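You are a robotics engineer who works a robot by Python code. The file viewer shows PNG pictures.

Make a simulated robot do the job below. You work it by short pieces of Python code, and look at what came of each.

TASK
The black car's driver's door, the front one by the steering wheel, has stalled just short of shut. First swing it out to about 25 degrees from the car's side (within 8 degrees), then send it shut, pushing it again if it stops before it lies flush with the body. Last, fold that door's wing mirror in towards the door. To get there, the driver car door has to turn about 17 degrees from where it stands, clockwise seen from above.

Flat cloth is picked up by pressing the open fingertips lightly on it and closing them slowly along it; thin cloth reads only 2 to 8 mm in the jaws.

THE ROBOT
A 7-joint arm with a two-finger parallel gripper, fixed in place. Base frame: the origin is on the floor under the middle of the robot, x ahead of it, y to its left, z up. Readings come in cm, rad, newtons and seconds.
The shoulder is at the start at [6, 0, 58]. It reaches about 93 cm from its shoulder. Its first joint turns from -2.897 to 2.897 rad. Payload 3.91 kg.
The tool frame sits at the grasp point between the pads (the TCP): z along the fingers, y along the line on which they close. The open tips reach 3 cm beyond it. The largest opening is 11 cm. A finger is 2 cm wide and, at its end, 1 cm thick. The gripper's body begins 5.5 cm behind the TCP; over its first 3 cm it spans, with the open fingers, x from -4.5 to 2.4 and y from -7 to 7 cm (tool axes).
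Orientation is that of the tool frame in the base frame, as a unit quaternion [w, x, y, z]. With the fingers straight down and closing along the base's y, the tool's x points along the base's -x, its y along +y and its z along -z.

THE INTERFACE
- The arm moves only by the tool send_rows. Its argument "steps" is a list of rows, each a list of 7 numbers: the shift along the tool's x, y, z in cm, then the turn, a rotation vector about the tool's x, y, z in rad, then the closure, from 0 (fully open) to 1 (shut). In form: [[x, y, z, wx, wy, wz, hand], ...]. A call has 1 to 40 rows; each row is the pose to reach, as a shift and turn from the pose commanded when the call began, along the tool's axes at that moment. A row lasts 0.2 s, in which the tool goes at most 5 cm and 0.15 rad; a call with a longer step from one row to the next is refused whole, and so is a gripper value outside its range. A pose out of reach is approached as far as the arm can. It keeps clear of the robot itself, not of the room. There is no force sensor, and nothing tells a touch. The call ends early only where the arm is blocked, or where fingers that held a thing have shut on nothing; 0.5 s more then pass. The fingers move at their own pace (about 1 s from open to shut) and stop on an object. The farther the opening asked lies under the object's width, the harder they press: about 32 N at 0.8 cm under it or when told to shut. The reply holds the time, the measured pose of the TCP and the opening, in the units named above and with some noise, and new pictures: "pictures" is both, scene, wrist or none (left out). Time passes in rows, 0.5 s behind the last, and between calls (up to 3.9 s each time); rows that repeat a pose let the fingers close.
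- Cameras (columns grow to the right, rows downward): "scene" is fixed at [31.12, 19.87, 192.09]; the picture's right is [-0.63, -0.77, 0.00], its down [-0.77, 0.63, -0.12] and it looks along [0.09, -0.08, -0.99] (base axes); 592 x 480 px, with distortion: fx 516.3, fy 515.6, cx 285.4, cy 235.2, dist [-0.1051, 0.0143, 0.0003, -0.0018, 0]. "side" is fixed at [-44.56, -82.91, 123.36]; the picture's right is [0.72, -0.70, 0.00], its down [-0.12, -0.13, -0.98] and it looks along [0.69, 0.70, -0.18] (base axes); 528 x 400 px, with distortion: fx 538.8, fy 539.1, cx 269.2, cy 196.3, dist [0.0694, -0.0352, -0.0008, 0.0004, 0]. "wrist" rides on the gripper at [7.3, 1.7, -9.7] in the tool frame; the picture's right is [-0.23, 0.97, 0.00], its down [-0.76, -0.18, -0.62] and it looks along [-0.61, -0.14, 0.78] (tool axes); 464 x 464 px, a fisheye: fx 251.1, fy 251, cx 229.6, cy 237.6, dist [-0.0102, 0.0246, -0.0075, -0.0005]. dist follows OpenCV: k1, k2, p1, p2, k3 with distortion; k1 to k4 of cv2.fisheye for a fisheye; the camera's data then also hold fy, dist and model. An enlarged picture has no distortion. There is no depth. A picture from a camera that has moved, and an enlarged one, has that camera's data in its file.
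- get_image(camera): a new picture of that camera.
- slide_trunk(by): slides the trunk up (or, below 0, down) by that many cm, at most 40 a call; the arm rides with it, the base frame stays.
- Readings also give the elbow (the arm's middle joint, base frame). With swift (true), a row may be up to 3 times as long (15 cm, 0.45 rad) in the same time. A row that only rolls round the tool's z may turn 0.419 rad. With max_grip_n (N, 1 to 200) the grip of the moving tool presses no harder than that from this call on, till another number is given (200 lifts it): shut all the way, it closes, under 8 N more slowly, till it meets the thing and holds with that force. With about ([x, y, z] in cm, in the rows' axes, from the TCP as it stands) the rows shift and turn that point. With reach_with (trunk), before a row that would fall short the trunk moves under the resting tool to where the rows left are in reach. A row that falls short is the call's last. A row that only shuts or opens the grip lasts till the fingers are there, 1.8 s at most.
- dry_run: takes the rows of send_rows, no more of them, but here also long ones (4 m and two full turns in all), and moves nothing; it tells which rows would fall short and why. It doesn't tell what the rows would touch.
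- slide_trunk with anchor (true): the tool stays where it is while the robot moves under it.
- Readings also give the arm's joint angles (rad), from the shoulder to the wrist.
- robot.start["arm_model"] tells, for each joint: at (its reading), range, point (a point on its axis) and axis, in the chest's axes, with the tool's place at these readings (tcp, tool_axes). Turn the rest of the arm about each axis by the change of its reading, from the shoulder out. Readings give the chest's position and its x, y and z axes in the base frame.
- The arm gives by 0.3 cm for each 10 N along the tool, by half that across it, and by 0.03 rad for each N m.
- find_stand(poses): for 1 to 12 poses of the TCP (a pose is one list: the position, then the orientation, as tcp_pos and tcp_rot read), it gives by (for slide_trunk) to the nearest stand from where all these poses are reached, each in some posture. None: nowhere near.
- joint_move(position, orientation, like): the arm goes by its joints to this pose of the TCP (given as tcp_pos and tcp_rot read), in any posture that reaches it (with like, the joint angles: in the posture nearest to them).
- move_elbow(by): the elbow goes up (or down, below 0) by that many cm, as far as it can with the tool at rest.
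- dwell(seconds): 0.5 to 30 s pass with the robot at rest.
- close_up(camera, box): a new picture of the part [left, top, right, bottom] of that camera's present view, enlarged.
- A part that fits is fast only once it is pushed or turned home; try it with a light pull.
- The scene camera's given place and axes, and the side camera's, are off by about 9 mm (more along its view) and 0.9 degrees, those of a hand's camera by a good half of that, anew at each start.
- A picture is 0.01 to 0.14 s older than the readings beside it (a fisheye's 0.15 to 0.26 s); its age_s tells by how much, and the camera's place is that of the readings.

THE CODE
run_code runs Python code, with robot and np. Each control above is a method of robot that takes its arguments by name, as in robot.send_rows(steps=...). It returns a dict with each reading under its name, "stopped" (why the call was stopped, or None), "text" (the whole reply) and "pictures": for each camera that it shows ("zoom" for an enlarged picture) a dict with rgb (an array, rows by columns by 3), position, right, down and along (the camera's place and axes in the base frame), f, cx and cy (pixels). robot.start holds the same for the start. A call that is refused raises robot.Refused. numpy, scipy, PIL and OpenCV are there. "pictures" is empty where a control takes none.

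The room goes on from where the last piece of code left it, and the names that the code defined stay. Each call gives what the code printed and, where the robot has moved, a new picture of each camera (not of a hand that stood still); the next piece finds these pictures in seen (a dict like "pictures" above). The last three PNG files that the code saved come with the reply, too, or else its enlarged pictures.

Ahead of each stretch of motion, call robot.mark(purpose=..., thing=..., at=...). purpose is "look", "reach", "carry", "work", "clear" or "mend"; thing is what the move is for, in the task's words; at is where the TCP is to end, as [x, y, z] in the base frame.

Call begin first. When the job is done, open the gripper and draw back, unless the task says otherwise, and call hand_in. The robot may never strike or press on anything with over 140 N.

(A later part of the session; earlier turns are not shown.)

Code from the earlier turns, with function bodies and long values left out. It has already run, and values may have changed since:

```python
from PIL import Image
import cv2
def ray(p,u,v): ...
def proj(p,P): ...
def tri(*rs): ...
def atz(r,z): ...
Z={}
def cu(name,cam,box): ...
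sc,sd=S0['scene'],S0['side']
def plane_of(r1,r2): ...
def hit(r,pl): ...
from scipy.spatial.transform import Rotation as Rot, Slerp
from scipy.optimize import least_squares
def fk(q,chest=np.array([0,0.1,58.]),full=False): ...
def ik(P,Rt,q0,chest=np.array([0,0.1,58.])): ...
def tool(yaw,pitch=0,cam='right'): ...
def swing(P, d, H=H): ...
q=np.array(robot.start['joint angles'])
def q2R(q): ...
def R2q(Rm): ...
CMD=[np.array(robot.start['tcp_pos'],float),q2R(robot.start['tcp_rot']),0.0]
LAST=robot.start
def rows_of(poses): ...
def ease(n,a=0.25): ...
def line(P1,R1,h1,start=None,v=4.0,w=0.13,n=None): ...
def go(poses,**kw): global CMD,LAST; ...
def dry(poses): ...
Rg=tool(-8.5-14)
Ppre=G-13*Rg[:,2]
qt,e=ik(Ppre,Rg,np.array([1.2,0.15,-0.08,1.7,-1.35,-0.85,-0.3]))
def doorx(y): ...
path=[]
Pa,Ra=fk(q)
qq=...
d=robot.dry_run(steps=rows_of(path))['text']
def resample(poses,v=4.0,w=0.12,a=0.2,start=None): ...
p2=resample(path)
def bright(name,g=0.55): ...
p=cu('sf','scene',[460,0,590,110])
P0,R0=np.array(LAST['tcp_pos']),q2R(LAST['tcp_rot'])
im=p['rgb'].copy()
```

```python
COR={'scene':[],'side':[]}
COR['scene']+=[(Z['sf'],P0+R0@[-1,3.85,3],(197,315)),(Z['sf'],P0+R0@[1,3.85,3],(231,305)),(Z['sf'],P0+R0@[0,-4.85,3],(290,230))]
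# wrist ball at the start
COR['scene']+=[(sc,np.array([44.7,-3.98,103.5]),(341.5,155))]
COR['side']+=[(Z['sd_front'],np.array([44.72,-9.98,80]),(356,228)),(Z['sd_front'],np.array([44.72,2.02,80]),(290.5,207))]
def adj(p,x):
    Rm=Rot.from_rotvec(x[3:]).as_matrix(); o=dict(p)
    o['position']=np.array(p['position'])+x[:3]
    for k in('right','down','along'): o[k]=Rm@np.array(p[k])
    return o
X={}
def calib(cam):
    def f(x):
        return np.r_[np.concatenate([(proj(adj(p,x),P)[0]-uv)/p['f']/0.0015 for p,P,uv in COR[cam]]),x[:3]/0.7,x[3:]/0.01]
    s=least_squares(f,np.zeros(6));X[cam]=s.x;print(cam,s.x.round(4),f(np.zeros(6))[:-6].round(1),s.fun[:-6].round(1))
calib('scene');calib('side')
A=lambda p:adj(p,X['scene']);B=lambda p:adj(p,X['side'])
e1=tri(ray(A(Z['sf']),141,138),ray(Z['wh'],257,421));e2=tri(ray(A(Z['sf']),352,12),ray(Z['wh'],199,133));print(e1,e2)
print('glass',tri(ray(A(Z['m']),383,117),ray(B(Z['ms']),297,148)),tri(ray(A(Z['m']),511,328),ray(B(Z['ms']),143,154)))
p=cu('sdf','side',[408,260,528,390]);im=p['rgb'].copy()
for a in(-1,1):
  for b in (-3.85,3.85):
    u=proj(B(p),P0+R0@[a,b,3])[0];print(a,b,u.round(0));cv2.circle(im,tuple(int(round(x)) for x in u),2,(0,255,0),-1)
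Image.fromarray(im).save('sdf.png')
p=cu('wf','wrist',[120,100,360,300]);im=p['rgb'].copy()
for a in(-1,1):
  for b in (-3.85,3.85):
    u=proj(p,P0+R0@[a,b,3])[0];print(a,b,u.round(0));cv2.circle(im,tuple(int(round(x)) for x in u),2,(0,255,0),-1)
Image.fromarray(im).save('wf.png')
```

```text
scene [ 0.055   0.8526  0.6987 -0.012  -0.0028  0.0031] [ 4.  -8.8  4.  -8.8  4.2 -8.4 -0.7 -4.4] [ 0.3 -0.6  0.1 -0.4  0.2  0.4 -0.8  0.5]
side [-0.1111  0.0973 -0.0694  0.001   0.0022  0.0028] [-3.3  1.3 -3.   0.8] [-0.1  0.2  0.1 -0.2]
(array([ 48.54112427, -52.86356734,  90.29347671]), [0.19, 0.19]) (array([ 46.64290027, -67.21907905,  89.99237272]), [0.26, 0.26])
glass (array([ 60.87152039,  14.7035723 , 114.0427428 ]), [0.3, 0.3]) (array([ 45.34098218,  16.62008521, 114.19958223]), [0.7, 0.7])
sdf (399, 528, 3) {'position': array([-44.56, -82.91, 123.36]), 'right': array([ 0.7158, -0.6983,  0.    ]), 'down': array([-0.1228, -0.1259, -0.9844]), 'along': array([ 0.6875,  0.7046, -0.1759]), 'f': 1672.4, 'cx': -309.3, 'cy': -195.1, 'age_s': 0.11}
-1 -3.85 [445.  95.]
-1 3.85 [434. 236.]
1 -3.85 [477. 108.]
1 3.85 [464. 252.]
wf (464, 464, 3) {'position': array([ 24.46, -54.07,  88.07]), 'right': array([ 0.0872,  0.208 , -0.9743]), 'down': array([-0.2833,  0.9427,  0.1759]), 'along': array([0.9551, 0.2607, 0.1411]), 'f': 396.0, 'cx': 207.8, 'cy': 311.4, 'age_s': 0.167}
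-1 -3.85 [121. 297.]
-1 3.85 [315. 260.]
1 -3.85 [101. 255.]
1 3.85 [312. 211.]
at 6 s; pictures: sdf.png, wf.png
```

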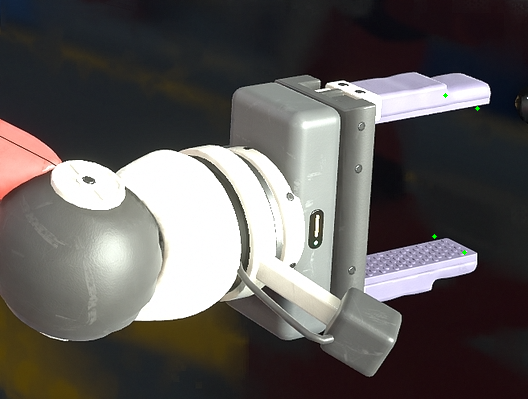

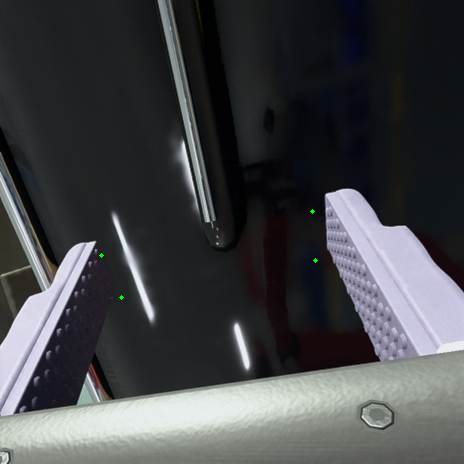

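```python
COR['side']+=[(Z['sdf'],P0+R0@[-1,3.85,3],(446,238)),(Z['sdf'],P0+R0@[1,3.85,3],(477,253)),(Z['sdf'],P0+R0@[1,-3.85,3],(490,104))]
calib('side')
print([atz(ray(A(Z['sf']),*uv),89.8).round(1) for uv in [(103,128),(230,60),(62,80)]])
cu('seam_sc','scene',[70,155,190,260]);bright('seam_sc',0.7)
cu('seam_sd','side',[220,140,340,400]);bright('seam_sd',0.5)
cu('mir_sd','side',[215,105,345,195]);bright('mir_sd',0.7)
```

```text
side [ 4.7410e-01  1.1214e+00 -5.7970e-01  2.4000e-03  2.4000e-03 -1.0000e-04] [-3.3  1.3 -3.   0.8 -8.8  0.8 -9.1  1.1 -9.3  2.9] [ 0.7  0.2  0.2 -0.2 -0.3 -0.5 -0.1 -0.2 -0.3  0.7]
[array([ 50.4, -51.8,  89.8]), array([ 48.9, -59.9,  89.8]), array([ 53.9, -51.9,  89.8])]
seam_sc (483, 592, 3) {'position': array([ 31.12,  19.87, 192.09]), 'right': array([-0.6338, -0.7735,  0.    ]), 'down': array([-0.7679,  0.6292, -0.1198]), 'along': array([ 0.0927, -0.076 , -0.9928]), 'f': 2323.9, 'cx': 1005.4, 'cy': 368.9, 'age_s': 0.101}
seam_sd (399, 528, 3) {'position': array([-44.56, -82.91, 123.36]), 'right': array([ 0.7158, -0.6983,  0.    ]), 'down': array([-0.1228, -0.1259, -0.9844]), 'along': array([ 0.6875,  0.7046, -0.1759]), 'f': 833.0, 'cx': 247.2, 'cy': 86.8, 'age_s': 0.11}
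mir_sd (399, 528, 3) {'position': array([-44.56, -82.91, 123.36]), 'right': array([ 0.7158, -0.6983,  0.    ]), 'down': array([-0.1228, -0.1259, -0.9844]), 'along': array([ 0.6875,  0.7046, -0.1759]), 'f': 2190.8, 'cx': 220.3, 'cy': 387.3, 'age_s': 0.11}
at 6 s; pictures: seam_sc.png, seam_sd.png, mir_sd.png
```

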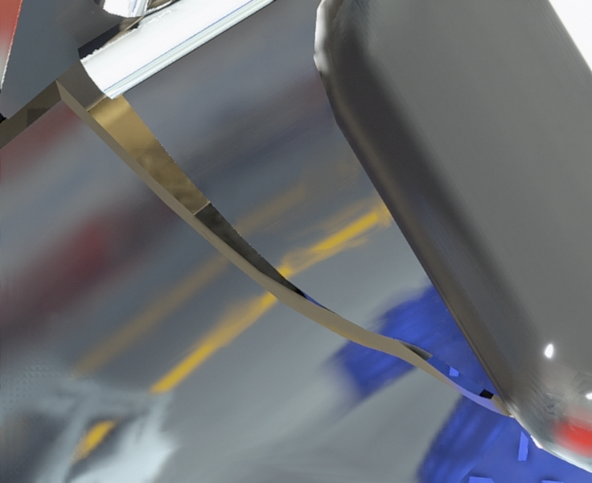

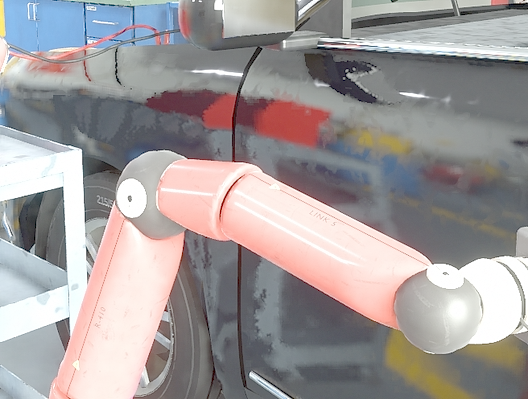

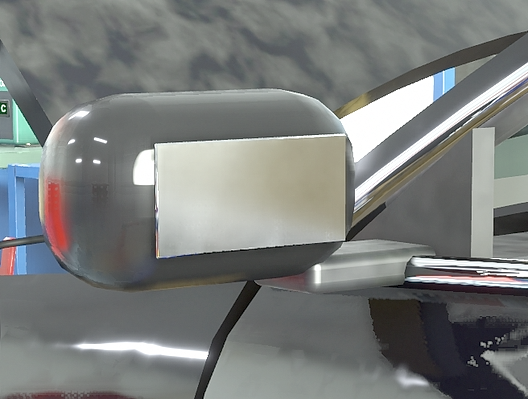

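```python
a_pts=np.array([(62,88),(90,112),(190,218),(240,265),(300,305),(350,335),(400,350),(450,385),(505,413)],float)
b_pts=np.array([(258,50),(246,70),(237,97),(233,125),(233,160),(239,260),(241,330),(246,385)],float)
def dens(p,n=30): return np.concatenate([np.linspace(a,b,n) for a,b in zip(p,p[1:])])
bs=[ray(B(Z['seam_sd']),*uv) for uv in dens(b_pts)]
for uv in a_pts:
    ra=ray(A(Z['seam_sc']),*uv); best=min((tri(ra,rb) for rb in bs),key=lambda t:t[1][0]); print(uv,best[0].round(1),best[1])
for uv in [(90,112),(122,96),(105,97),(80,62),(57,82)]: print(uv,atz(ray(A(Z['seam_sc']),*uv),101).round(1))
pl=plane_of(ray(B(sd),330,168.5),ray(B(sd),527,180))
CH=[hit(ray(A(sc),*uv),pl) for uv in [(85,170),(172,119),(372,2)]];print(CH)
print('lift',[atz(ray(A(sc),*uv),5).round(1) for uv in [(231,282),(380,160),(570,5)]])
```

```text
[62. 88.] [ 73.   35.  100.7] [0.09, 0.09]
[ 90. 112.] [ 71.8  34.8 100. ] [0.03, 0.03]
[190. 218.] [68.  35.2 93.9] [0.0, 0.0]
[240. 265.] [66.7 35.4 88.8] [0.0, 0.0]
[300. 305.] [66.3 35.6 80.2] [0.01, 0.01]
[350. 335.] [68.4 36.7 63.2] [0.0, 0.0]
[400. 350.] [68.2 35.9 54.9] [0.0, 0.0]
[450. 385.] [71.3 37.5 28.1] [0.16, 0.16]
[505. 413.] [67.5 34.9 30.1] [1.1, 1.1]
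(90, 112) [ 71.4  34.6 101. ]
(122, 96) [ 71.1  33.3 101. ]
(105, 97) [ 71.5  33.8 101. ]
(80, 62) [ 73.3  33.7 101. ]
(57, 82) [ 73.2  34.9 101. ]
[array([ 71.83009914,  33.34017679, 103.16552554]), array([ 68.90678199,  15.38450201, 104.26440764]), array([ 63.00865059, -26.64480775, 106.71441394])]
lift [array([48.4, 30.3,  5. ]), array([ 49. , -41.6,   5. ]), array([  49.5, -149.3,    5. ])]
at 6 s; pictures: none, as the robot has not moved
```

```python
H=np.array([65.5,34.5,0])
BAR=np.array([49.2,-57.5,89.65])
Pg=BAR-0.8*Rg[:,2]
robot.mark(purpose='reach',thing="driver's door handle",at=[float(v) for v in Pg])
pth=line(Pg,Rg,0.45,v=2.5)
r=go(pth+[(Pg,Rg,1.0)])
```

```text
clock: 9.0
tcp_pos: [48.59, -57.36, 90.01]
tcp_rot: [-0.392, 0.392, -0.588, 0.589]
grip_width: 2.22
joint angles: [0.696, 0.529, -0.707, 1.223, -1.187, -0.96, -0.084]
elbow: [20.95, -15.53, 89.0]
joints allow a turn about the tool's z of: [3.142, -3.84]
trunk travel left (down, up): [-13.5, 5.5]
chest position: [0.14, -0.12, 57.95]
chest axes: [[1.0, 0.0, -0.0014], [0.0, 1.0, 0.0015], [0.0014, -0.0015, 1.0]]
err [ 0.13 -0.17  0.36] [-0.001 -0.001 -0.003] stopped None
at 9 s; pictures: scene, wrist, side
```

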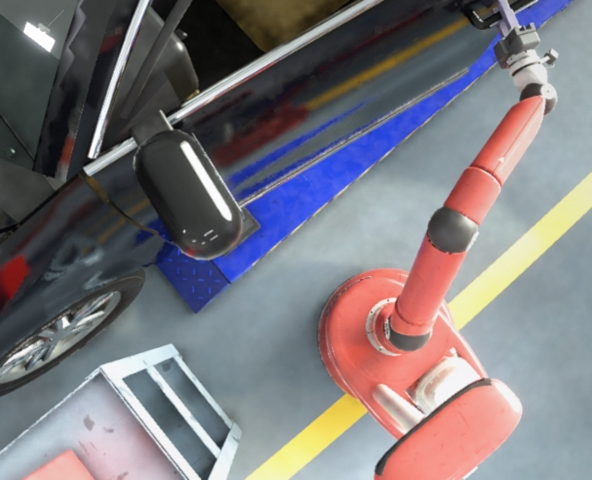

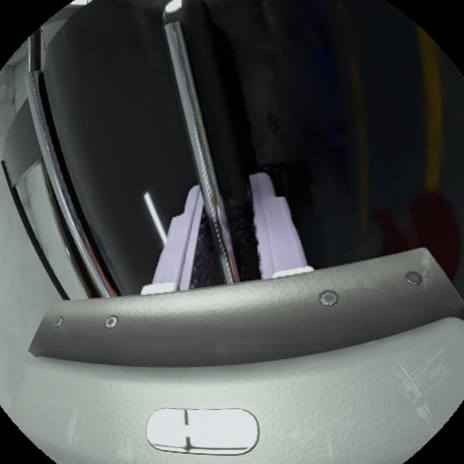

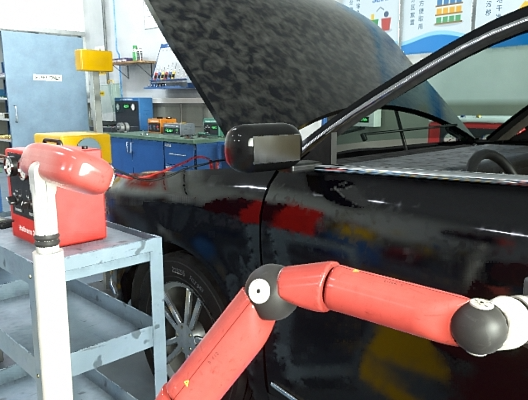

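```python
def arc(d): return (swing(Pg,d,H),Rot.from_euler('z',-d,degrees=True).as_matrix()@Rg,1.0)
pth=[arc(17*s) for s in ease(18,0.3)]
d=robot.dry_run(steps=rows_of(pth))['text'];print(d)
if 'every row is in reach' in d:
    robot.mark(purpose='work',thing="driver's door",at=[float(v) for v in pth[-1][0]])
    r=go(pth)
```

```text
every row is in reach
clock: 13.0
tcp_pos: [21.95, -48.57, 89.96]
tcp_rot: [-0.3, 0.297, -0.64, 0.642]
grip_width: 2.22
joint angles: [0.667, -0.12, -0.819, 1.922, -1.384, -0.798, -0.382]
elbow: [2.85, -1.22, 95.32]
joints allow a turn about the tool's z of: [3.316, -2.618]
trunk travel left (down, up): [-13.5, 5.5]
chest position: [-0.13, -0.1, 57.96]
chest axes: [[1.0, 0.0001, 0.0012], [-0.0001, 1.0, 0.0021], [-0.0012, -0.0021, 1.0]]
err [-0.45 -0.36  0.31] [-0.001 -0.005 -0.01 ] stopped None
at 13 s; pictures: scene, wrist, side
```

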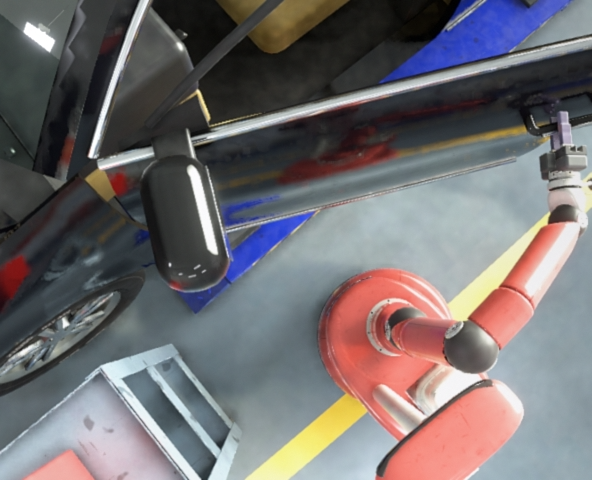

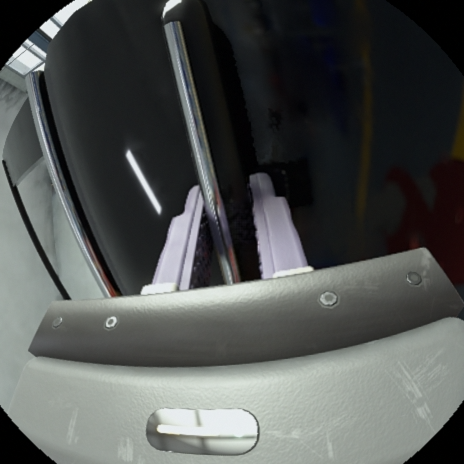

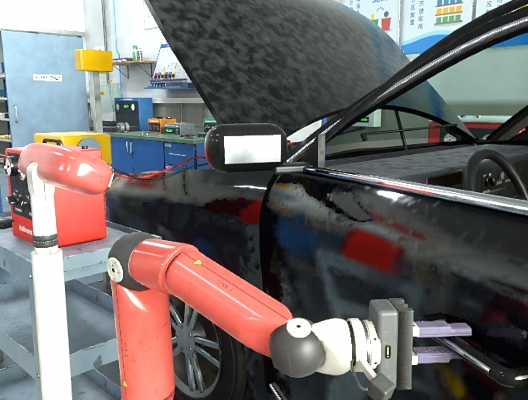

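```python
S2=dict(seen)
a=atz(ray(A(S2['scene']),100,164),103.2);b=atz(ray(A(S2['scene']),430,81),106.7)
print(a,b,np.degrees(np.arctan2(a[0]-b[0],a[1]-b[1])))
ds=17-25.5*ease(26,0.3)
pth=[arc(d) for d in ds];dry(pth)
qq=np.array(LAST['joint angles'])
for P,Rm,h in pth[1::4]:
    qq,e=ik(P,Rm,qq);print(P.round(1),qq.round(2),round(e,2))
cu('open_m','scene',[70,100,260,300]);bright('open_m',0.7)
cu('open_ms','side',[195,105,345,195]);bright('open_ms',0.7)
```

```text
[ 70.95285331  30.54580257 103.2       ] [ 44.75594776 -24.589215   106.7       ] 25.41430768805901
every row is in reach
[ 22.9 -48.5  89.6] [ 0.66 -0.1  -0.82  1.92 -1.37 -0.81 -0.39] 0.0
[ 27.1 -50.5  89.6] [ 0.66  0.02 -0.81  1.83 -1.31 -0.87 -0.37] 0.0
[ 35.2 -53.7  89.6] [ 0.68  0.23 -0.75  1.64 -1.24 -0.93 -0.29] 0.0
[ 43.9 -56.2  89.6] [ 0.7   0.42 -0.69  1.39 -1.2  -0.95 -0.18] 0.0
[ 52.9 -57.9  89.6] [ 0.74  0.63 -0.64  1.05 -1.2  -0.94 -0.01] 0.0
[ 59.9 -58.6  89.6] [ 0.79  0.84 -0.63  0.65 -1.24 -0.91  0.21] 0.0
[ 62.2 -58.7  89.6] [ 0.86  0.98 -0.65  0.35 -1.27 -0.88  0.39] 0.0
open_m (483, 592, 3) {'position': array([ 31.12,  19.87, 192.09]), 'right': array([-0.6338, -0.7735,  0.    ]), 'down': array([-0.7679,  0.6292, -0.1198]), 'along': array([ 0.0927, -0.076 , -0.9928]), 'f': 1215.9, 'cx': 585.5, 'cy': 327.0, 'age_s': 0.087}
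open_ms (399, 528, 3) {'position': array([-44.56, -82.91, 123.36]), 'right': array([ 0.7158, -0.6983,  0.    ]), 'down': array([-0.1228, -0.1259, -0.9844]), 'along': array([ 0.6875,  0.7046, -0.1759]), 'f': 1899.7, 'cx': 261.2, 'cy': 362.3, 'age_s': 0.095}
at 13 s; pictures: scene, wrist, side, open_m.png, open_ms.png
```

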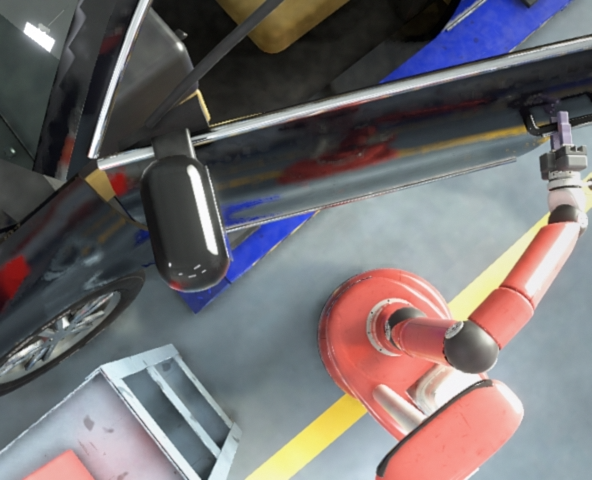

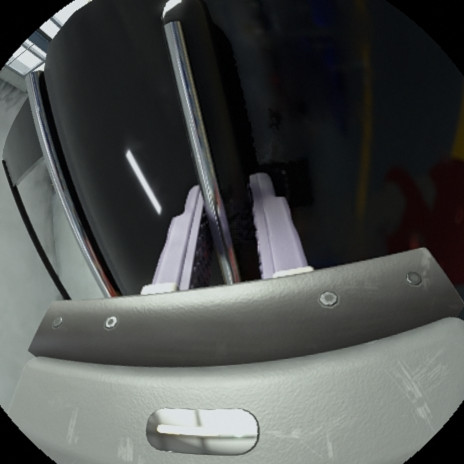

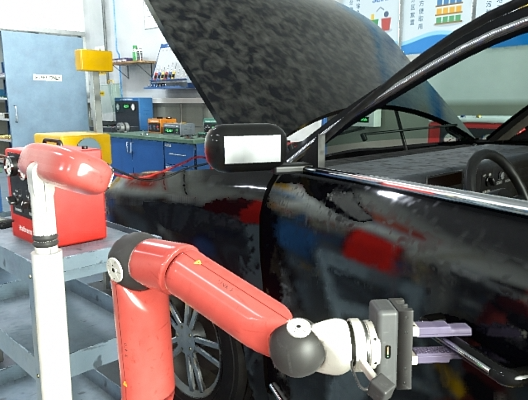

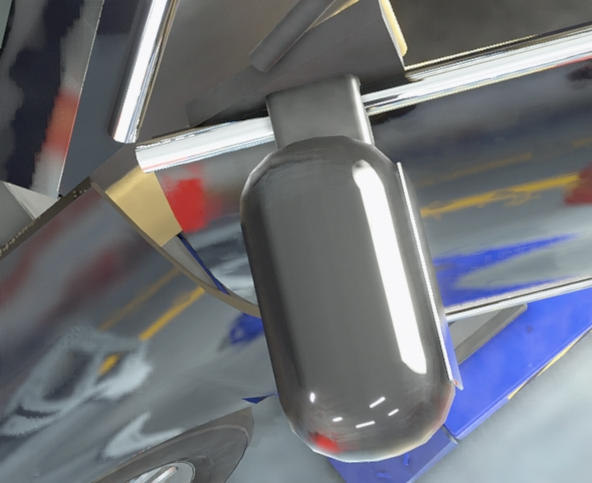

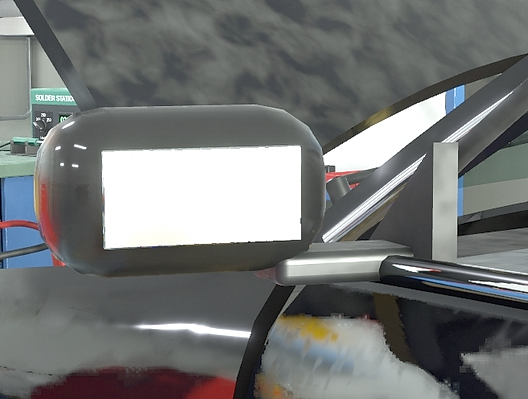

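```python
def arc2(d,tw):
    Rm=Rot.from_euler('z',-d-tw,degrees=True).as_matrix()@Rg
    return (swing(BAR,d,H)-0.8*Rm[:,2],Rm,1.0)
ds=17-25.5*ease(22,0.3)
pth=[arc2(d,6*np.clip((6-d)/14.5,0,1)) for d in ds]
d=robot.dry_run(steps=rows_of(pth))['text'];print(d)
if 'every row is in reach' in d:
    robot.mark(purpose='work',thing="driver's door",at=[float(v) for v in pth[-1][0]])
    r=go(pth)
```

```text
every row is in reach
clock: 17.6
tcp_pos: [61.3, -58.5, 89.93]
tcp_rot: [0.405, -0.407, 0.58, -0.578]
grip_width: 2.22
joint angles: [0.742, 0.84, -0.665, 0.654, -1.265, -0.801, 0.246]
elbow: [26.45, -21.96, 80.81]
joints allow a turn about the tool's z of: [2.793, -3.316]
trunk travel left (down, up): [-13.5, 5.5]
chest position: [-0.07, -0.08, 57.91]
chest axes: [[1.0, -0.0006, 0.0007], [0.0006, 1.0, 0.0001], [-0.0007, -0.0001, 1.0]]
err [-0.93  0.13  0.28] [0.001 0.004 0.001] stopped None
at 18 s; pictures: scene, wrist, side
```

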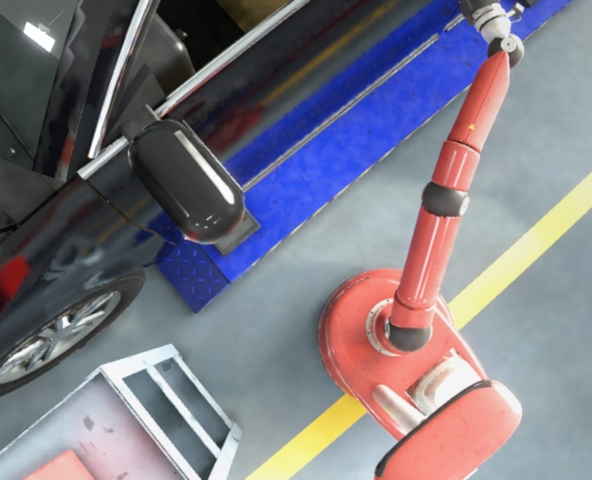

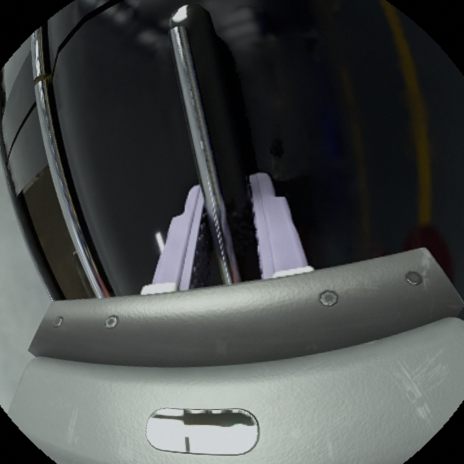

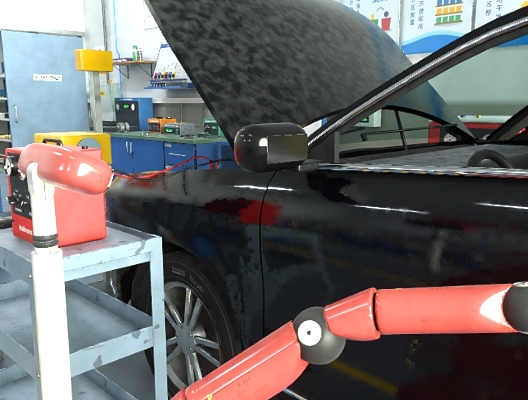

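```python
S3=dict(seen)
a=atz(ray(A(S3['scene']),81,174),103.2);b=atz(ray(A(S3['scene']),302,1),106.4)
print(a,b,np.degrees(np.arctan2(a[0]-b[0],a[1]-b[1])))
cu('fl_w','wrist',[10,10,130,130]);bright('fl_w',0.6)
cu('fl_s','scene',[400,0,480,70]);bright('fl_s',0.7)
cu('cl_m','scene',[65,80,265,265]);bright('cl_m',0.7)
```

```text
[ 71.68247714  34.34006808 103.2       ] [ 71.2828142 -16.7665555 106.4      ] 0.4480541177241145
fl_w (464, 464, 3) {'position': array([ 49.7 , -62.06,  88.36]), 'right': array([ 0.0717,  0.2123, -0.9746]), 'down': array([-0.3261,  0.9284,  0.1782]), 'along': array([0.9426, 0.3051, 0.1359]), 'f': 273.8, 'cx': 586.9, 'cy': 586.9, 'age_s': 0.174}
fl_s (483, 592, 3) {'position': array([ 31.12,  19.87, 192.09]), 'right': array([-0.6338, -0.7735,  0.    ]), 'down': array([-0.7679,  0.6292, -0.1198]), 'along': array([ 0.0927, -0.076 , -0.9928]), 'f': 3238.8, 'cx': -707.1, 'cy': 1538.5, 'age_s': 0.074}
cl_m (483, 592, 3) {'position': array([ 31.12,  19.87, 192.09]), 'right': array([-0.6338, -0.7735,  0.    ]), 'down': array([-0.7679,  0.6292, -0.1198]), 'along': array([ 0.0927, -0.076 , -0.9928]), 'f': 1309.6, 'cx': 608.9, 'cy': 405.5, 'age_s': 0.074}
at 18 s; pictures: fl_w.png, fl_s.png, cl_m.png
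```

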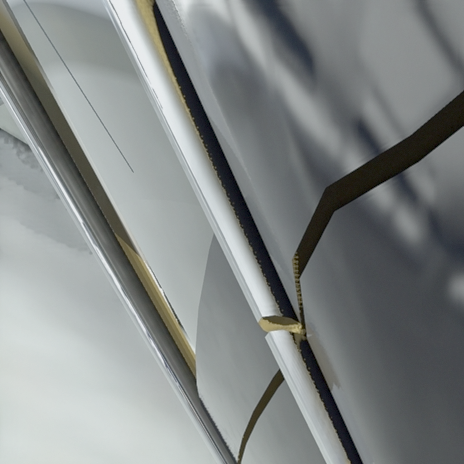

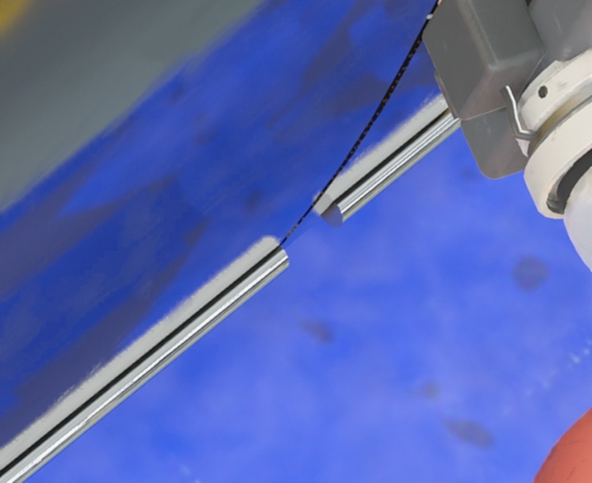

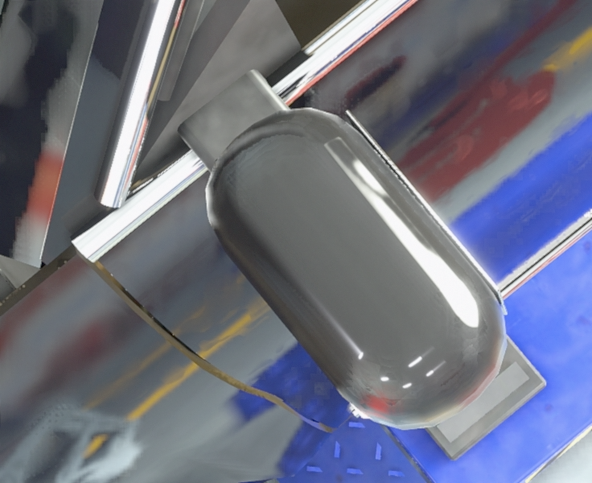

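```python
cu('cl_ms','side',[220,105,360,195]);bright('cl_ms',0.7)
```

```text
cl_ms (399, 528, 3) {'position': array([-44.56, -82.91, 123.36]), 'right': array([ 0.7158, -0.6983,  0.    ]), 'down': array([-0.1228, -0.1259, -0.9844]), 'along': array([ 0.6875,  0.7046, -0.1759]), 'f': 2034.9, 'cx': 185.7, 'cy': 373.9, 'age_s': 0.083}
at 18 s; pictures: cl_ms.png
```

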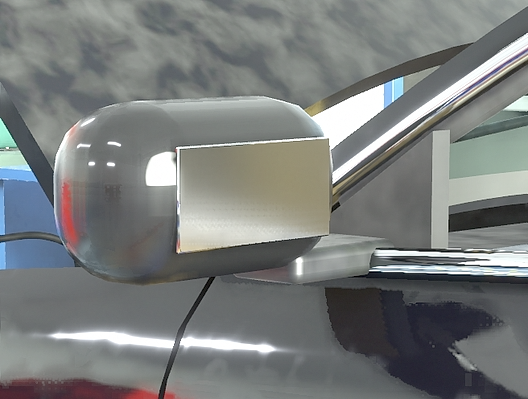

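```python
pa,pb=A(Z['cl_m']),B(Z['cl_ms'])
print('glass',tri(ray(pa,348,111),ray(pb,329,138)),tri(ray(pa,501,296),ray(pb,177,147)))
print('arm rear inner',tri(ray(pa,254,70),ray(pb,378,239)))
oa=[(207,200),(215,168),(245,130),(285,110),(325,112),(505,335),(497,375),(465,410),(420,429),(380,424),(350,405),(300,345),(250,283),(215,235)]
ob=[(54,190),(62,145),(85,117),(130,101),(200,98),(265,96),(300,108),(62,240),(90,272),(130,283),(200,278)]
rs=[ray(pa,*u) for u in oa]+[ray(pb,*u) for u in ob]
def f(x):
    c=np.linspace(x[:3],np.r_[x[3:5],x[2]],60)
    return [np.linalg.norm(np.cross(c-o,d),axis=1).min()-x[5] for o,d in rs]
s=least_squares(f,[62,20,111,48,20,5.5]);print(s.x.round(2),s.fun.round(2))
for uv in [(178,130),(254,70),(290,108),(212,172)]: print(uv,atz(ray(pa,*uv),105.5).round(1))
print([atz(ray(pa,*u),111).round(1) for u in oa])
```

```text
glass (array([ 63.67333732,  14.51456352, 113.81622714]), [0.23, 0.23]) (array([ 48.47131916,  14.38114072, 113.92659162]), [0.34, 0.34])
arm rear inner (array([ 73.08040903,  17.40573272, 105.80925239]), [0.14, 0.14])
[ 61.3   20.17 110.53  50.98  20.14   6.26] [ 0.16  0.04 -0.11 -0.08 -0.23 -0.2   0.03  0.03  0.22  0.15 -0.07 -0.17
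 -0.15  0.03 -0.37 -0.04  0.08 -0.03 -0.05  0.11  0.39  0.01  0.19 -0.01
  0.09]
(178, 130) [ 73.2  24.  105.5]
(254, 70) [ 73.3  17.3 105.5]
(290, 108) [ 69.6  17.  105.5]
(212, 172) [ 69.3  23.9 105.5]
[array([ 65.6,  25.1, 111. ]), array([ 67. ,  23.4, 111. ]), array([ 67.8,  20.4, 111. ]), array([ 67.3,  17.6, 111. ]), array([ 65.5,  15.7, 111. ]), array([ 46.7,  15.8, 111. ]), array([ 45. ,  17.8, 111. ]), array([ 44.6,  20.7, 111. ]), array([ 45.4,  23.6, 111. ]), array([ 47.2,  25.4, 111. ]), array([ 49.4,  26.1, 111. ]), array([ 54.4,  26.2, 111. ]), array([ 59.6,  26.3, 111. ]), array([ 63.5,  26.1, 111. ])]
at 18 s; pictures: none, as the robot has not moved
```

```python
o,d=ray(pb,300,262);print('arm end',o+d*(17.3-o[1])/d[1])
print('cart',tri(ray(A(sc),100,368),ray(B(sd),160,238)), 'head',[atz(ray(A(sc),*u),115).round(0) for u in [(380,465),(430,415),(490,380),(520,410)]])
GP=np.array([[a,b,c] for a in(-1,1) for b in(-1.2,1.2) for c in(3,0,-3)]+[[a,b,c] for a in(-4.5,2.4) for b in(-7,0,7) for c in(-5.5,-9)]+[[9.5,1.7,-8],[9.5,1.7,-12]],float)
def mclear(P,Rm):
    W=P+GP@Rm.T; c=np.stack([np.clip(W[:,0],51,61.3),np.full(len(W),20.2),np.full(len(W),110.5)],1)
    return np.linalg.norm(W-c,axis=1).min()-6.3
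Pc,Rc,_=CMD
Pc=np.array(LAST['tcp_pos'])-[0,0,0.28]
Pback=Pc-10*Rc[:,2]
q3=np.array(LAST['joint angles']);qb,e=ik(Pback,Rc,q3);print(qb.round(2))
Rm0=tool(-22,-12)
TIP=np.array([1.0,0,3.0])
Pm0=np.array([52.5,28.6,110.3])-Rm0@TIP
qm,e=ik(Pm0,Rm0,np.array([-0.9,0.2,-0.1,1.0,-1.2,1.0,0.0]));print(Pm0,qm.round(2),e,fk(qm,full=True)[2][3])
for s in np.linspace(0,1,16):
    P,Rm,pts=fk(qb+(qm-qb)*s,full=True);print(P.round(1),Rm[:,2].round(2),Rm[:,0].round(2),pts[3].round(0),round(mclear(P,Rm),1))
```

```text
arm end [ 64.0980879   17.3        104.81799278]
cart (array([45.29538246, 59.69624634, 80.46780826]), [0.63, 0.63]) head [array([  3.,  25., 115.]), array([  4.,  14., 115.]), array([  2.,   4., 115.]), array([ -4.,   3., 115.])]
[ 0.66  0.54 -0.67  1.22 -1.19 -0.93 -0.1 ]
[ 50.15383861  30.62644548 109.67626493] [-1.1   0.27 -0.17  1.06 -1.67  1.29 -0.2 ] 0.00022869596114912275 [12.5837005  11.68359465 93.19258689]
[ 51.9 -55.1  89.7] [ 0.94 -0.34 -0.  ] [-0.34 -0.94 -0.  ] [ 22. -15.  89.] 63.3
[ 58.  -50.7  90.4] [ 0.94 -0.34 -0.01] [-0.34 -0.94  0.02] [ 23. -13.  89.] 58.6
[ 63.3 -45.6  91.3] [ 0.94 -0.34 -0.01] [-0.34 -0.94  0.05] [ 24. -10.  89.] 53.3
[ 67.9 -39.9  92.3] [ 0.94 -0.33 -0.01] [-0.33 -0.94  0.08] [24. -8. 90.] 47.3
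[ 71.6 -33.6  93.5] [ 0.94 -0.33 -0.  ] [-0.33 -0.94  0.1 ] [25. -6. 90.] 40.9
[ 74.3 -26.9  94.8] [ 0.94 -0.33  0.01] [-0.33 -0.94  0.12] [25. -3. 90.] 34.3
[ 76.1 -19.9  96.2] [ 0.94 -0.33  0.03] [-0.33 -0.93  0.14] [25. -1. 91.] 27.6
[ 76.8 -12.8  97.7] [ 0.94 -0.33  0.05] [-0.33 -0.93  0.15] [24.  1. 91.] 20.8
[76.5 -5.8 99.3] [ 0.94 -0.33  0.08] [-0.34 -0.93  0.16] [23.  3. 91.] 13.9
[ 75.2   1.  101. ] [ 0.94 -0.33  0.11] [-0.35 -0.92  0.16] [22.  5. 92.] 7.1
[ 73.    7.6 102.6] [ 0.93 -0.33  0.13] [-0.35 -0.92  0.15] [21.  7. 92.] 0.4
[ 69.8  13.6 104.2] [ 0.93 -0.34  0.16] [-0.36 -0.92  0.13] [19.  8. 92.] -3.7
[ 65.8  19.  105.8] [ 0.92 -0.34  0.18] [-0.36 -0.92  0.11] [18. 10. 92.] -5.2
[ 61.1  23.7 107.2] [ 0.92 -0.35  0.2 ] [-0.37 -0.93  0.08] [16. 11. 93.] -3.3
[ 55.8  27.6 108.5] [ 0.91 -0.36  0.21] [-0.37 -0.93  0.04] [14. 11. 93.] -0.8
[ 50.2  30.6 109.7] [ 0.91 -0.37  0.21] [-0.37 -0.93 -0.  ] [13. 12. 93.] 2.1
at 18 s; pictures: none, as the robot has not moved
```

```python
from scipy.interpolate import PchipInterpolator
way=np.array([Pc,Pc-5*Rc[:,2],[51,-52,90],[46,-32,93],[41,-6,99],[37,14,105],[37.5,25,108.5],[43,32,109.7],Pm0])
t=np.r_[0,np.cumsum(np.linalg.norm(np.diff(way,axis=0),axis=1))];sp=PchipInterpolator(t,way)
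out=[];qq=q3.copy()
for x in np.linspace(0,t[-1],60)[1:]:
    P=sp(x)
    if x<8: qq,e=ik(P,Rc,qq);Rm=Rc;qs=qq.copy();x0=x
    else:
        s=(x-x0)/(t[-1]-x0);qr=qs+(qm-qs)*s
        Rr=Slerp([0,1],Rot.from_matrix([Rc,Rm0]))(min(s,1)).as_matrix()
        def f(q):
            p,r=fk(q);return np.r_[p-P,(q-qr)*[0.1,0.1,2,0.1,1.5,0.3,0.3],1.0*Rot.from_matrix(r@Rr.T).as_rotvec()]
        qq=least_squares(f,qq).x;Rm=Rot.from_matrix(fk(qq)[1]).as_matrix()
    out.append((P,Rm,float(np.interp(x,[0,15,70],[0.5,0.5,1.0]))))
    if len(out)%4==0:
        pts=fk(qq,full=True)[2];print(P.round(0),Rm[:,2].round(2),qq.round(2),pts[3].round(0),pts[5].round(0),round(mclear(P,Rm),1))
out[-1]=(Pm0,Rm0,1.0)
st=(Pc,Rc,0.5)
p3=[st]+resample(out,v=4.4,w=0.12,a=0.15,start=st);print(len(p3),min(mclear(P,Rm) for P,Rm,h in p3));dry(p3)
qq=q3.copy()
for i,(P,Rm,h) in enumerate(p3):
    qq,e=ik(P,Rm,qq)
    if i%3==0: print(qq.round(2),round(e,2),fk(qq,full=True)[2][3].round(0))
```

```text
[ 54. -56.  90.] [ 0.94 -0.34  0.  ] [ 0.66  0.59 -0.66  1.13 -1.19 -0.9  -0.05] [ 23. -16.  88.] [ 35. -48.  90.] 63.6
[ 50. -50.  90.] [ 0.94 -0.35 -0.  ] [ 0.59  0.35 -0.62  1.44 -1.23 -0.86 -0.2 ] [ 18. -11.  92.] [ 31. -43.  90.] 58.5
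[ 48. -43.  91.] [ 0.94 -0.35 -0.  ] [ 0.47  0.13 -0.59  1.67 -1.27 -0.73 -0.29] [12. -6. 95.] [ 29. -36.  91.] 51.9
[ 47. -35.  92.] [ 0.94 -0.35 -0.01] [ 0.33 -0.09 -0.55  1.84 -1.3  -0.54 -0.35] [ 5. -2. 96.] [ 27. -28.  93.] 44.7
[ 45. -28.  94.] [ 0.94 -0.33 -0.01] [ 0.15 -0.29 -0.51  1.96 -1.34 -0.31 -0.38] [-2. -1. 95.] [ 26. -22.  94.] 38.1
[ 44. -21.  95.] [ 0.95 -0.3  -0.01] [-0.08 -0.48 -0.47  2.03 -1.38 -0.04 -0.38] [-8. -3. 93.] [ 24. -15.  96.] 31.8
[ 43. -14.  97.] [ 0.97 -0.24 -0.01] [-0.38 -0.63 -0.42  2.06 -1.42  0.28 -0.38] [-11.  -8.  90.] [23. -9. 97.] 25.7
[41. -7. 99.] [ 0.98 -0.18 -0.02] [-0.7  -0.71 -0.35  2.05 -1.47  0.62 -0.37] [-10. -15.  89.] [21. -3. 99.] 20.2
[ 40.   0. 101.] [ 0.98 -0.19 -0.05] [-1.07 -0.7  -0.27  1.98 -1.54  1.04 -0.32] [ -3. -19.  89.] [ 19.   4. 102.] 15.4
[ 38.   7. 103.] [ 0.96 -0.28 -0.07] [-1.38 -0.55 -0.26  1.85 -1.6   1.43 -0.26] [  4. -16.  92.] [ 18.  13. 104.] 11.5
[ 37.  14. 105.] [ 0.95 -0.31 -0.03] [-1.49 -0.37 -0.26  1.71 -1.63  1.55 -0.23] [  6. -10.  94.] [ 18.  20. 106.] 6.9
[ 37.  21. 107.] [ 0.95 -0.32  0.03] [-1.49 -0.18 -0.25  1.52 -1.64  1.55 -0.22] [ 7. -3. 96.] [ 18.  28. 107.] 4.6
[ 39.  28. 109.] [ 0.94 -0.33  0.1 ] [-1.43  0.03 -0.23  1.31 -1.65  1.51 -0.23] [ 7.  5. 95.] [ 19.  35. 107.] 5.4
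[ 44.  32. 110.] [ 0.92 -0.35  0.17] [-1.26  0.21 -0.2   1.12 -1.66  1.4  -0.23] [10. 11. 94.] [ 26.  39. 106.] 4.3
31 2.1193726206012355
would fall short: row 19, 20, 21, 22, 23, 24, 25, 26, 27, 28, 29, 30, 31 (row 19: the arm would meet the robot's body; short by 4.2 cm and 0.035 rad; another posture of the arm reaches the last pose; with reach_with the robot looks for a place from which the rows are in reach)
[ 0.74  0.83 -0.66  0.68 -1.25 -0.8   0.22] 0.0 [ 26. -22.  81.]
[ 0.69  0.68 -0.65  0.96 -1.2  -0.86  0.04] 0.0 [ 24. -18.  85.]
[ 0.53  0.31 -0.66  1.5  -1.23 -0.85 -0.21] 0.0 [17. -9. 93.]
[ 0.36 -0.07 -0.54  1.83 -1.3  -0.56 -0.34] 0.0 [ 6. -2. 96.]
[ 0.29 -0.37 -0.31  2.02 -1.41 -0.26 -0.27] 0.0 [-4.  2. 94.]
[ 0.54 -0.57  0.07  2.06 -1.85 -0.27  0.34] 0.0 [-8.  9. 92.]
[ 0.94 -0.81  0.38  1.97 -2.11 -0.54  0.9 ] 0.0 [-8. 21. 86.]
[ 1.22 -1.05  0.48  1.72 -2.25 -0.82  1.35] 0.0 [-3. 30. 79.]
[ 1.39 -1.14  0.51  1.4  -2.27 -0.96  1.65] 0.0 [ 2. 33. 77.]
[ 1.65 -1.15  0.59  1.1  -2.25 -0.94  1.89] 0.0 [11. 33. 76.]
[ 1.74 -1.15  0.63  1.06 -2.22 -0.89  1.91] 0.0 [14. 32. 76.]
at 18 s; pictures: scene, wrist, side
```

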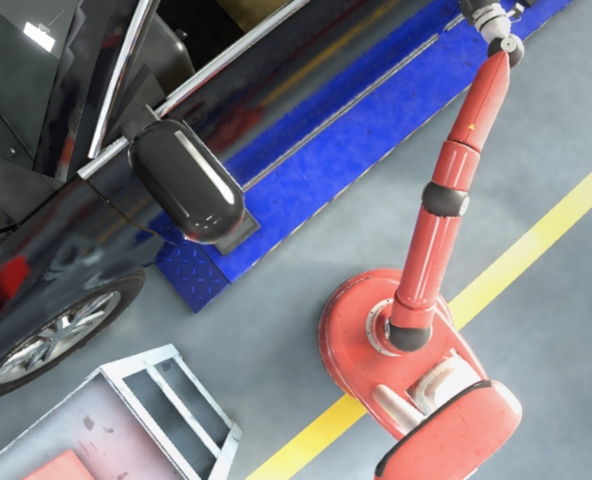

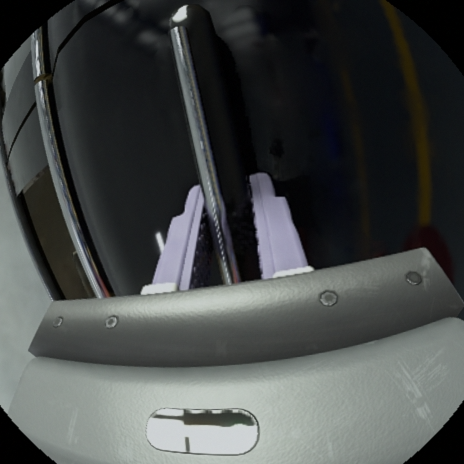

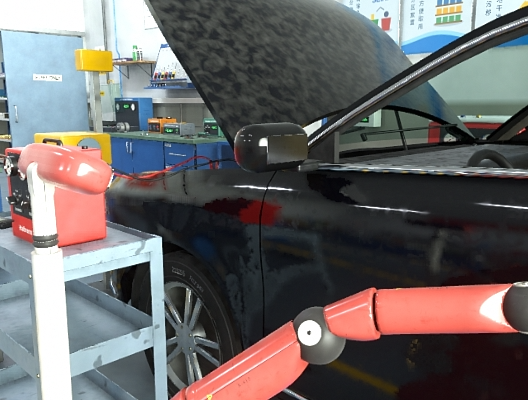

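```python
Rm0=tool(-25,-10);Pm0=np.array([52.5,28.6,110.3])-Rm0@TIP
way=np.array([Pc,Pc-5*Rc[:,2],[51.5,-53,90],[48,-32,93],[45,-8,99],[39,12,105],[38.5,24,108.5],[43.5,31.5,109.7],Pm0])
t=np.r_[0,np.cumsum(np.linalg.norm(np.diff(way,axis=0),axis=1))];sp=PchipInterpolator(t,way)
for pmid in [0,5,10]:
    yw=PchipInterpolator(t,[-20,-20,-27,-58,-58,-46,-36,-29,-25]);pt=PchipInterpolator(t,[0,0,0,pmid,pmid/2,-3,-8,-10,-10])
    out=[(sp(x),tool(float(yw(x)),float(pt(x))),float(np.interp(x,[0,18,70],[0.5,0.5,1.0]))) for x in np.linspace(0,t[-1],80)[1:]]
    p3=[st]+resample(out,v=4.4,w=0.12,a=0.15,start=st);print(pmid,len(p3),[round(mclear(P,Rm),1) for P,Rm,h in p3[-12:]]);dry(p3)
    globals()['p3_%d'%pmid]=p3
    qq=q3.copy()
    for i,(P,Rm,h) in enumerate(p3):
        qq,e=ik(P,Rm,qq)
        if i%3==0: print(qq.round(2),round(e,2),fk(qq,full=True)[2][3].round(0))
```

```text
0 31 [np.float64(7.3), np.float64(6.4), np.float64(6.6), np.float64(5.1), np.float64(3.5), np.float64(3.8), np.float64(4.4), np.float64(4.4), np.float64(3.1), np.float64(2.5), np.float64(2.2), np.float64(2.1)]
every row is in reach
[ 0.74  0.83 -0.66  0.68 -1.25 -0.8   0.22] 0.0 [ 26. -22.  81.]
[ 0.69  0.68 -0.65  0.96 -1.2  -0.86  0.04] 0.0 [ 24. -18.  85.]
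[ 0.38  0.27 -0.7   1.56 -1.05 -0.52 -0.39] 0.0 [17. -7. 93.]
[-0.84  0.44 -1.83  1.81 -0.43 -0.16 -0.73] 0.0 [19.  9. 92.]
[-1.29  0.64 -2.16  1.9  -0.37  0.09 -0.68] 0.0 [15. 19. 89.]
[-1.58  0.78 -2.28  1.85 -0.33  0.39 -0.7 ] 0.0 [ 9. 25. 86.]
[-1.79  0.89 -2.33  1.73 -0.28  0.66 -0.74] 0.0 [ 3. 27. 84.]
[-1.96  0.94 -2.34  1.58 -0.24  0.83 -0.79] 0.0 [-2. 27. 82.]
[-1.95  0.94 -2.24  1.31 -0.19  0.92 -0.78] 0.0 [-2. 28. 82.]
[-1.71  0.89 -2.04  1.01 -0.1   0.91 -0.74] 0.0 [ 5. 28. 83.]
[-1.61  0.86 -1.97  0.96 -0.07  0.84 -0.75] 0.0 [ 8. 28. 84.]
5 31 [np.float64(7.3), np.float64(6.4), np.float64(6.6), np.float64(5.1), np.float64(3.5), np.float64(3.8), np.float64(4.4), np.float64(4.4), np.float64(3.1), np.float64(2.5), np.float64(2.2), np.float64(2.1)]
every row is in reach
[ 0.74  0.83 -0.66  0.68 -1.25 -0.8   0.22] 0.0 [ 26. -22.  81.]
[ 0.69  0.68 -0.65  0.96 -1.2  -0.86  0.04] 0.0 [ 24. -18.  85.]
[ 0.38  0.27 -0.69  1.55 -1.09 -0.52 -0.36] 0.0 [17. -7. 93.]
[-0.89  0.35 -1.82  1.77 -0.59 -0.05 -0.64] 0.0 [16.  7. 93.]
[-1.39  0.55 -2.17  1.85 -0.5   0.22 -0.62] 0.0 [12. 17. 91.]
[-1.65  0.71 -2.27  1.82 -0.43  0.47 -0.64] 0.0 [ 7. 23. 88.]
[-1.84  0.83 -2.31  1.72 -0.38  0.71 -0.67] 0.0 [ 2. 26. 85.]
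[-2.01  0.9  -2.31  1.58 -0.34  0.84 -0.72] 0.0 [-3. 26. 83.]
[-1.99  0.91 -2.19  1.31 -0.29  0.93 -0.72] 0.0 [-3. 27. 83.]
[-1.73  0.86 -1.98  1.01 -0.2   0.91 -0.7 ] 0.0 [ 5. 28. 84.]
[-1.63  0.83 -1.91  0.96 -0.17  0.85 -0.7 ] 0.0 [ 8. 27. 84.]
10 31 [np.float64(7.3), np.float64(6.4), np.float64(6.5), np.float64(5.2), np.float64(3.5), np.float64(3.8), np.float64(4.4), np.float64(4.4), np.float64(3.1), np.float64(2.5), np.float64(2.2), np.float64(2.1)]
every row is in reach
[ 0.74  0.83 -0.66  0.68 -1.25 -0.8   0.22] 0.0 [ 26. -22.  81.]
[ 0.69  0.68 -0.65  0.97 -1.2  -0.86  0.04] 0.0 [ 24. -18.  85.]
[ 0.39  0.27 -0.69  1.54 -1.12 -0.51 -0.33] 0.0 [17. -7. 93.]
[-0.93  0.24 -1.78  1.72 -0.74  0.08 -0.59] 0.0 [14.  4. 95.]
[-1.49  0.45 -2.19  1.8  -0.56  0.34 -0.64] 0.0 [10. 14. 93.]
[-1.7   0.65 -2.27  1.78 -0.47  0.55 -0.63] 0.0 [ 6. 21. 89.]
[-1.87  0.79 -2.29  1.7  -0.42  0.75 -0.65] 0.0 [ 1. 25. 86.]
[-2.03  0.88 -2.3   1.58 -0.38  0.85 -0.68] 0.0 [-4. 26. 84.]
[-2.    0.89 -2.17  1.31 -0.33  0.94 -0.69] 0.0 [-3. 26. 83.]
[-1.74  0.84 -1.95  1.01 -0.25  0.92 -0.67] 0.0 [ 5. 27. 84.]
[-1.63  0.81 -1.88  0.96 -0.22  0.85 -0.67] 0.0 [ 8. 27. 85.]
at 18 s; pictures: scene, wrist, side
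```

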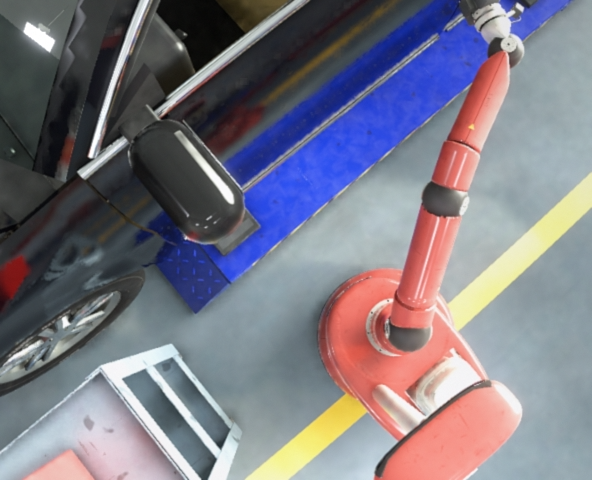

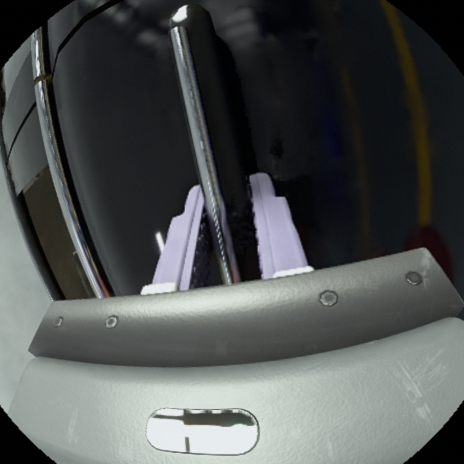

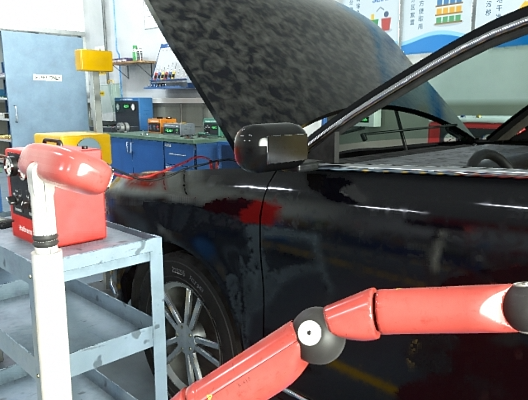

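```python
Pr=Pc+[0.25,0,0];Pb=Pc-9*Rc[:,2]
robot.mark(purpose='clear',thing="driver's door handle",at=[float(v) for v in Pb])
r=go([(Pr,Rc,1.0),(Pr,Rc,0.55)]+line(Pb,Rc,0.55,start=(Pr,Rc,0.55),v=3.2))
cu('fl_s2','scene',[400,0,480,70]);bright('fl_s2',0.7)
cu('fl_w2','wrist',[30,0,190,150]);bright('fl_w2',0.6)
```

```text
clock: 19.5
tcp_pos: [53.05, -55.13, 89.84]
tcp_rot: [-0.405, 0.406, -0.579, 0.579]
grip_width: 5.01
joint angles: [0.642, 0.552, -0.693, 1.187, -1.187, -0.929, -0.07]
elbow: [21.96, -15.18, 88.56]
joints allow a turn about the tool's z of: [3.142, -3.84]
trunk travel left (down, up): [-13.5, 5.5]
chest position: [0.1, -0.09, 58.0]
chest axes: [[1.0, 0.0, -0.0017], [0.0, 1.0, 0.0015], [0.0017, -0.0015, 1.0]]
err [0.21 0.29 0.19] [-0.001  0.001  0.   ] stopped None
fl_s2 (483, 592, 3) {'position': array([ 31.12,  19.87, 192.09]), 'right': array([-0.6338, -0.7735,  0.    ]), 'down': array([-0.7679,  0.6292, -0.1198]), 'along': array([ 0.0927, -0.076 , -0.9928]), 'f': 3238.8, 'cx': -707.1, 'cy': 1538.5, 'age_s': 0.086}
fl_w2 (464, 464, 3) {'position': array([ 41.22, -58.73,  88.16]), 'right': array([ 0.0769,  0.2133, -0.974 ]), 'down': array([-0.3242,  0.9291,  0.1778]), 'along': array([0.9429, 0.3021, 0.1406]), 'f': 234.5, 'cx': 502.7, 'cy': 502.7, 'age_s': 0.185}
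at 20 s; pictures: scene, wrist, side, fl_s2.png, fl_w2.png
```

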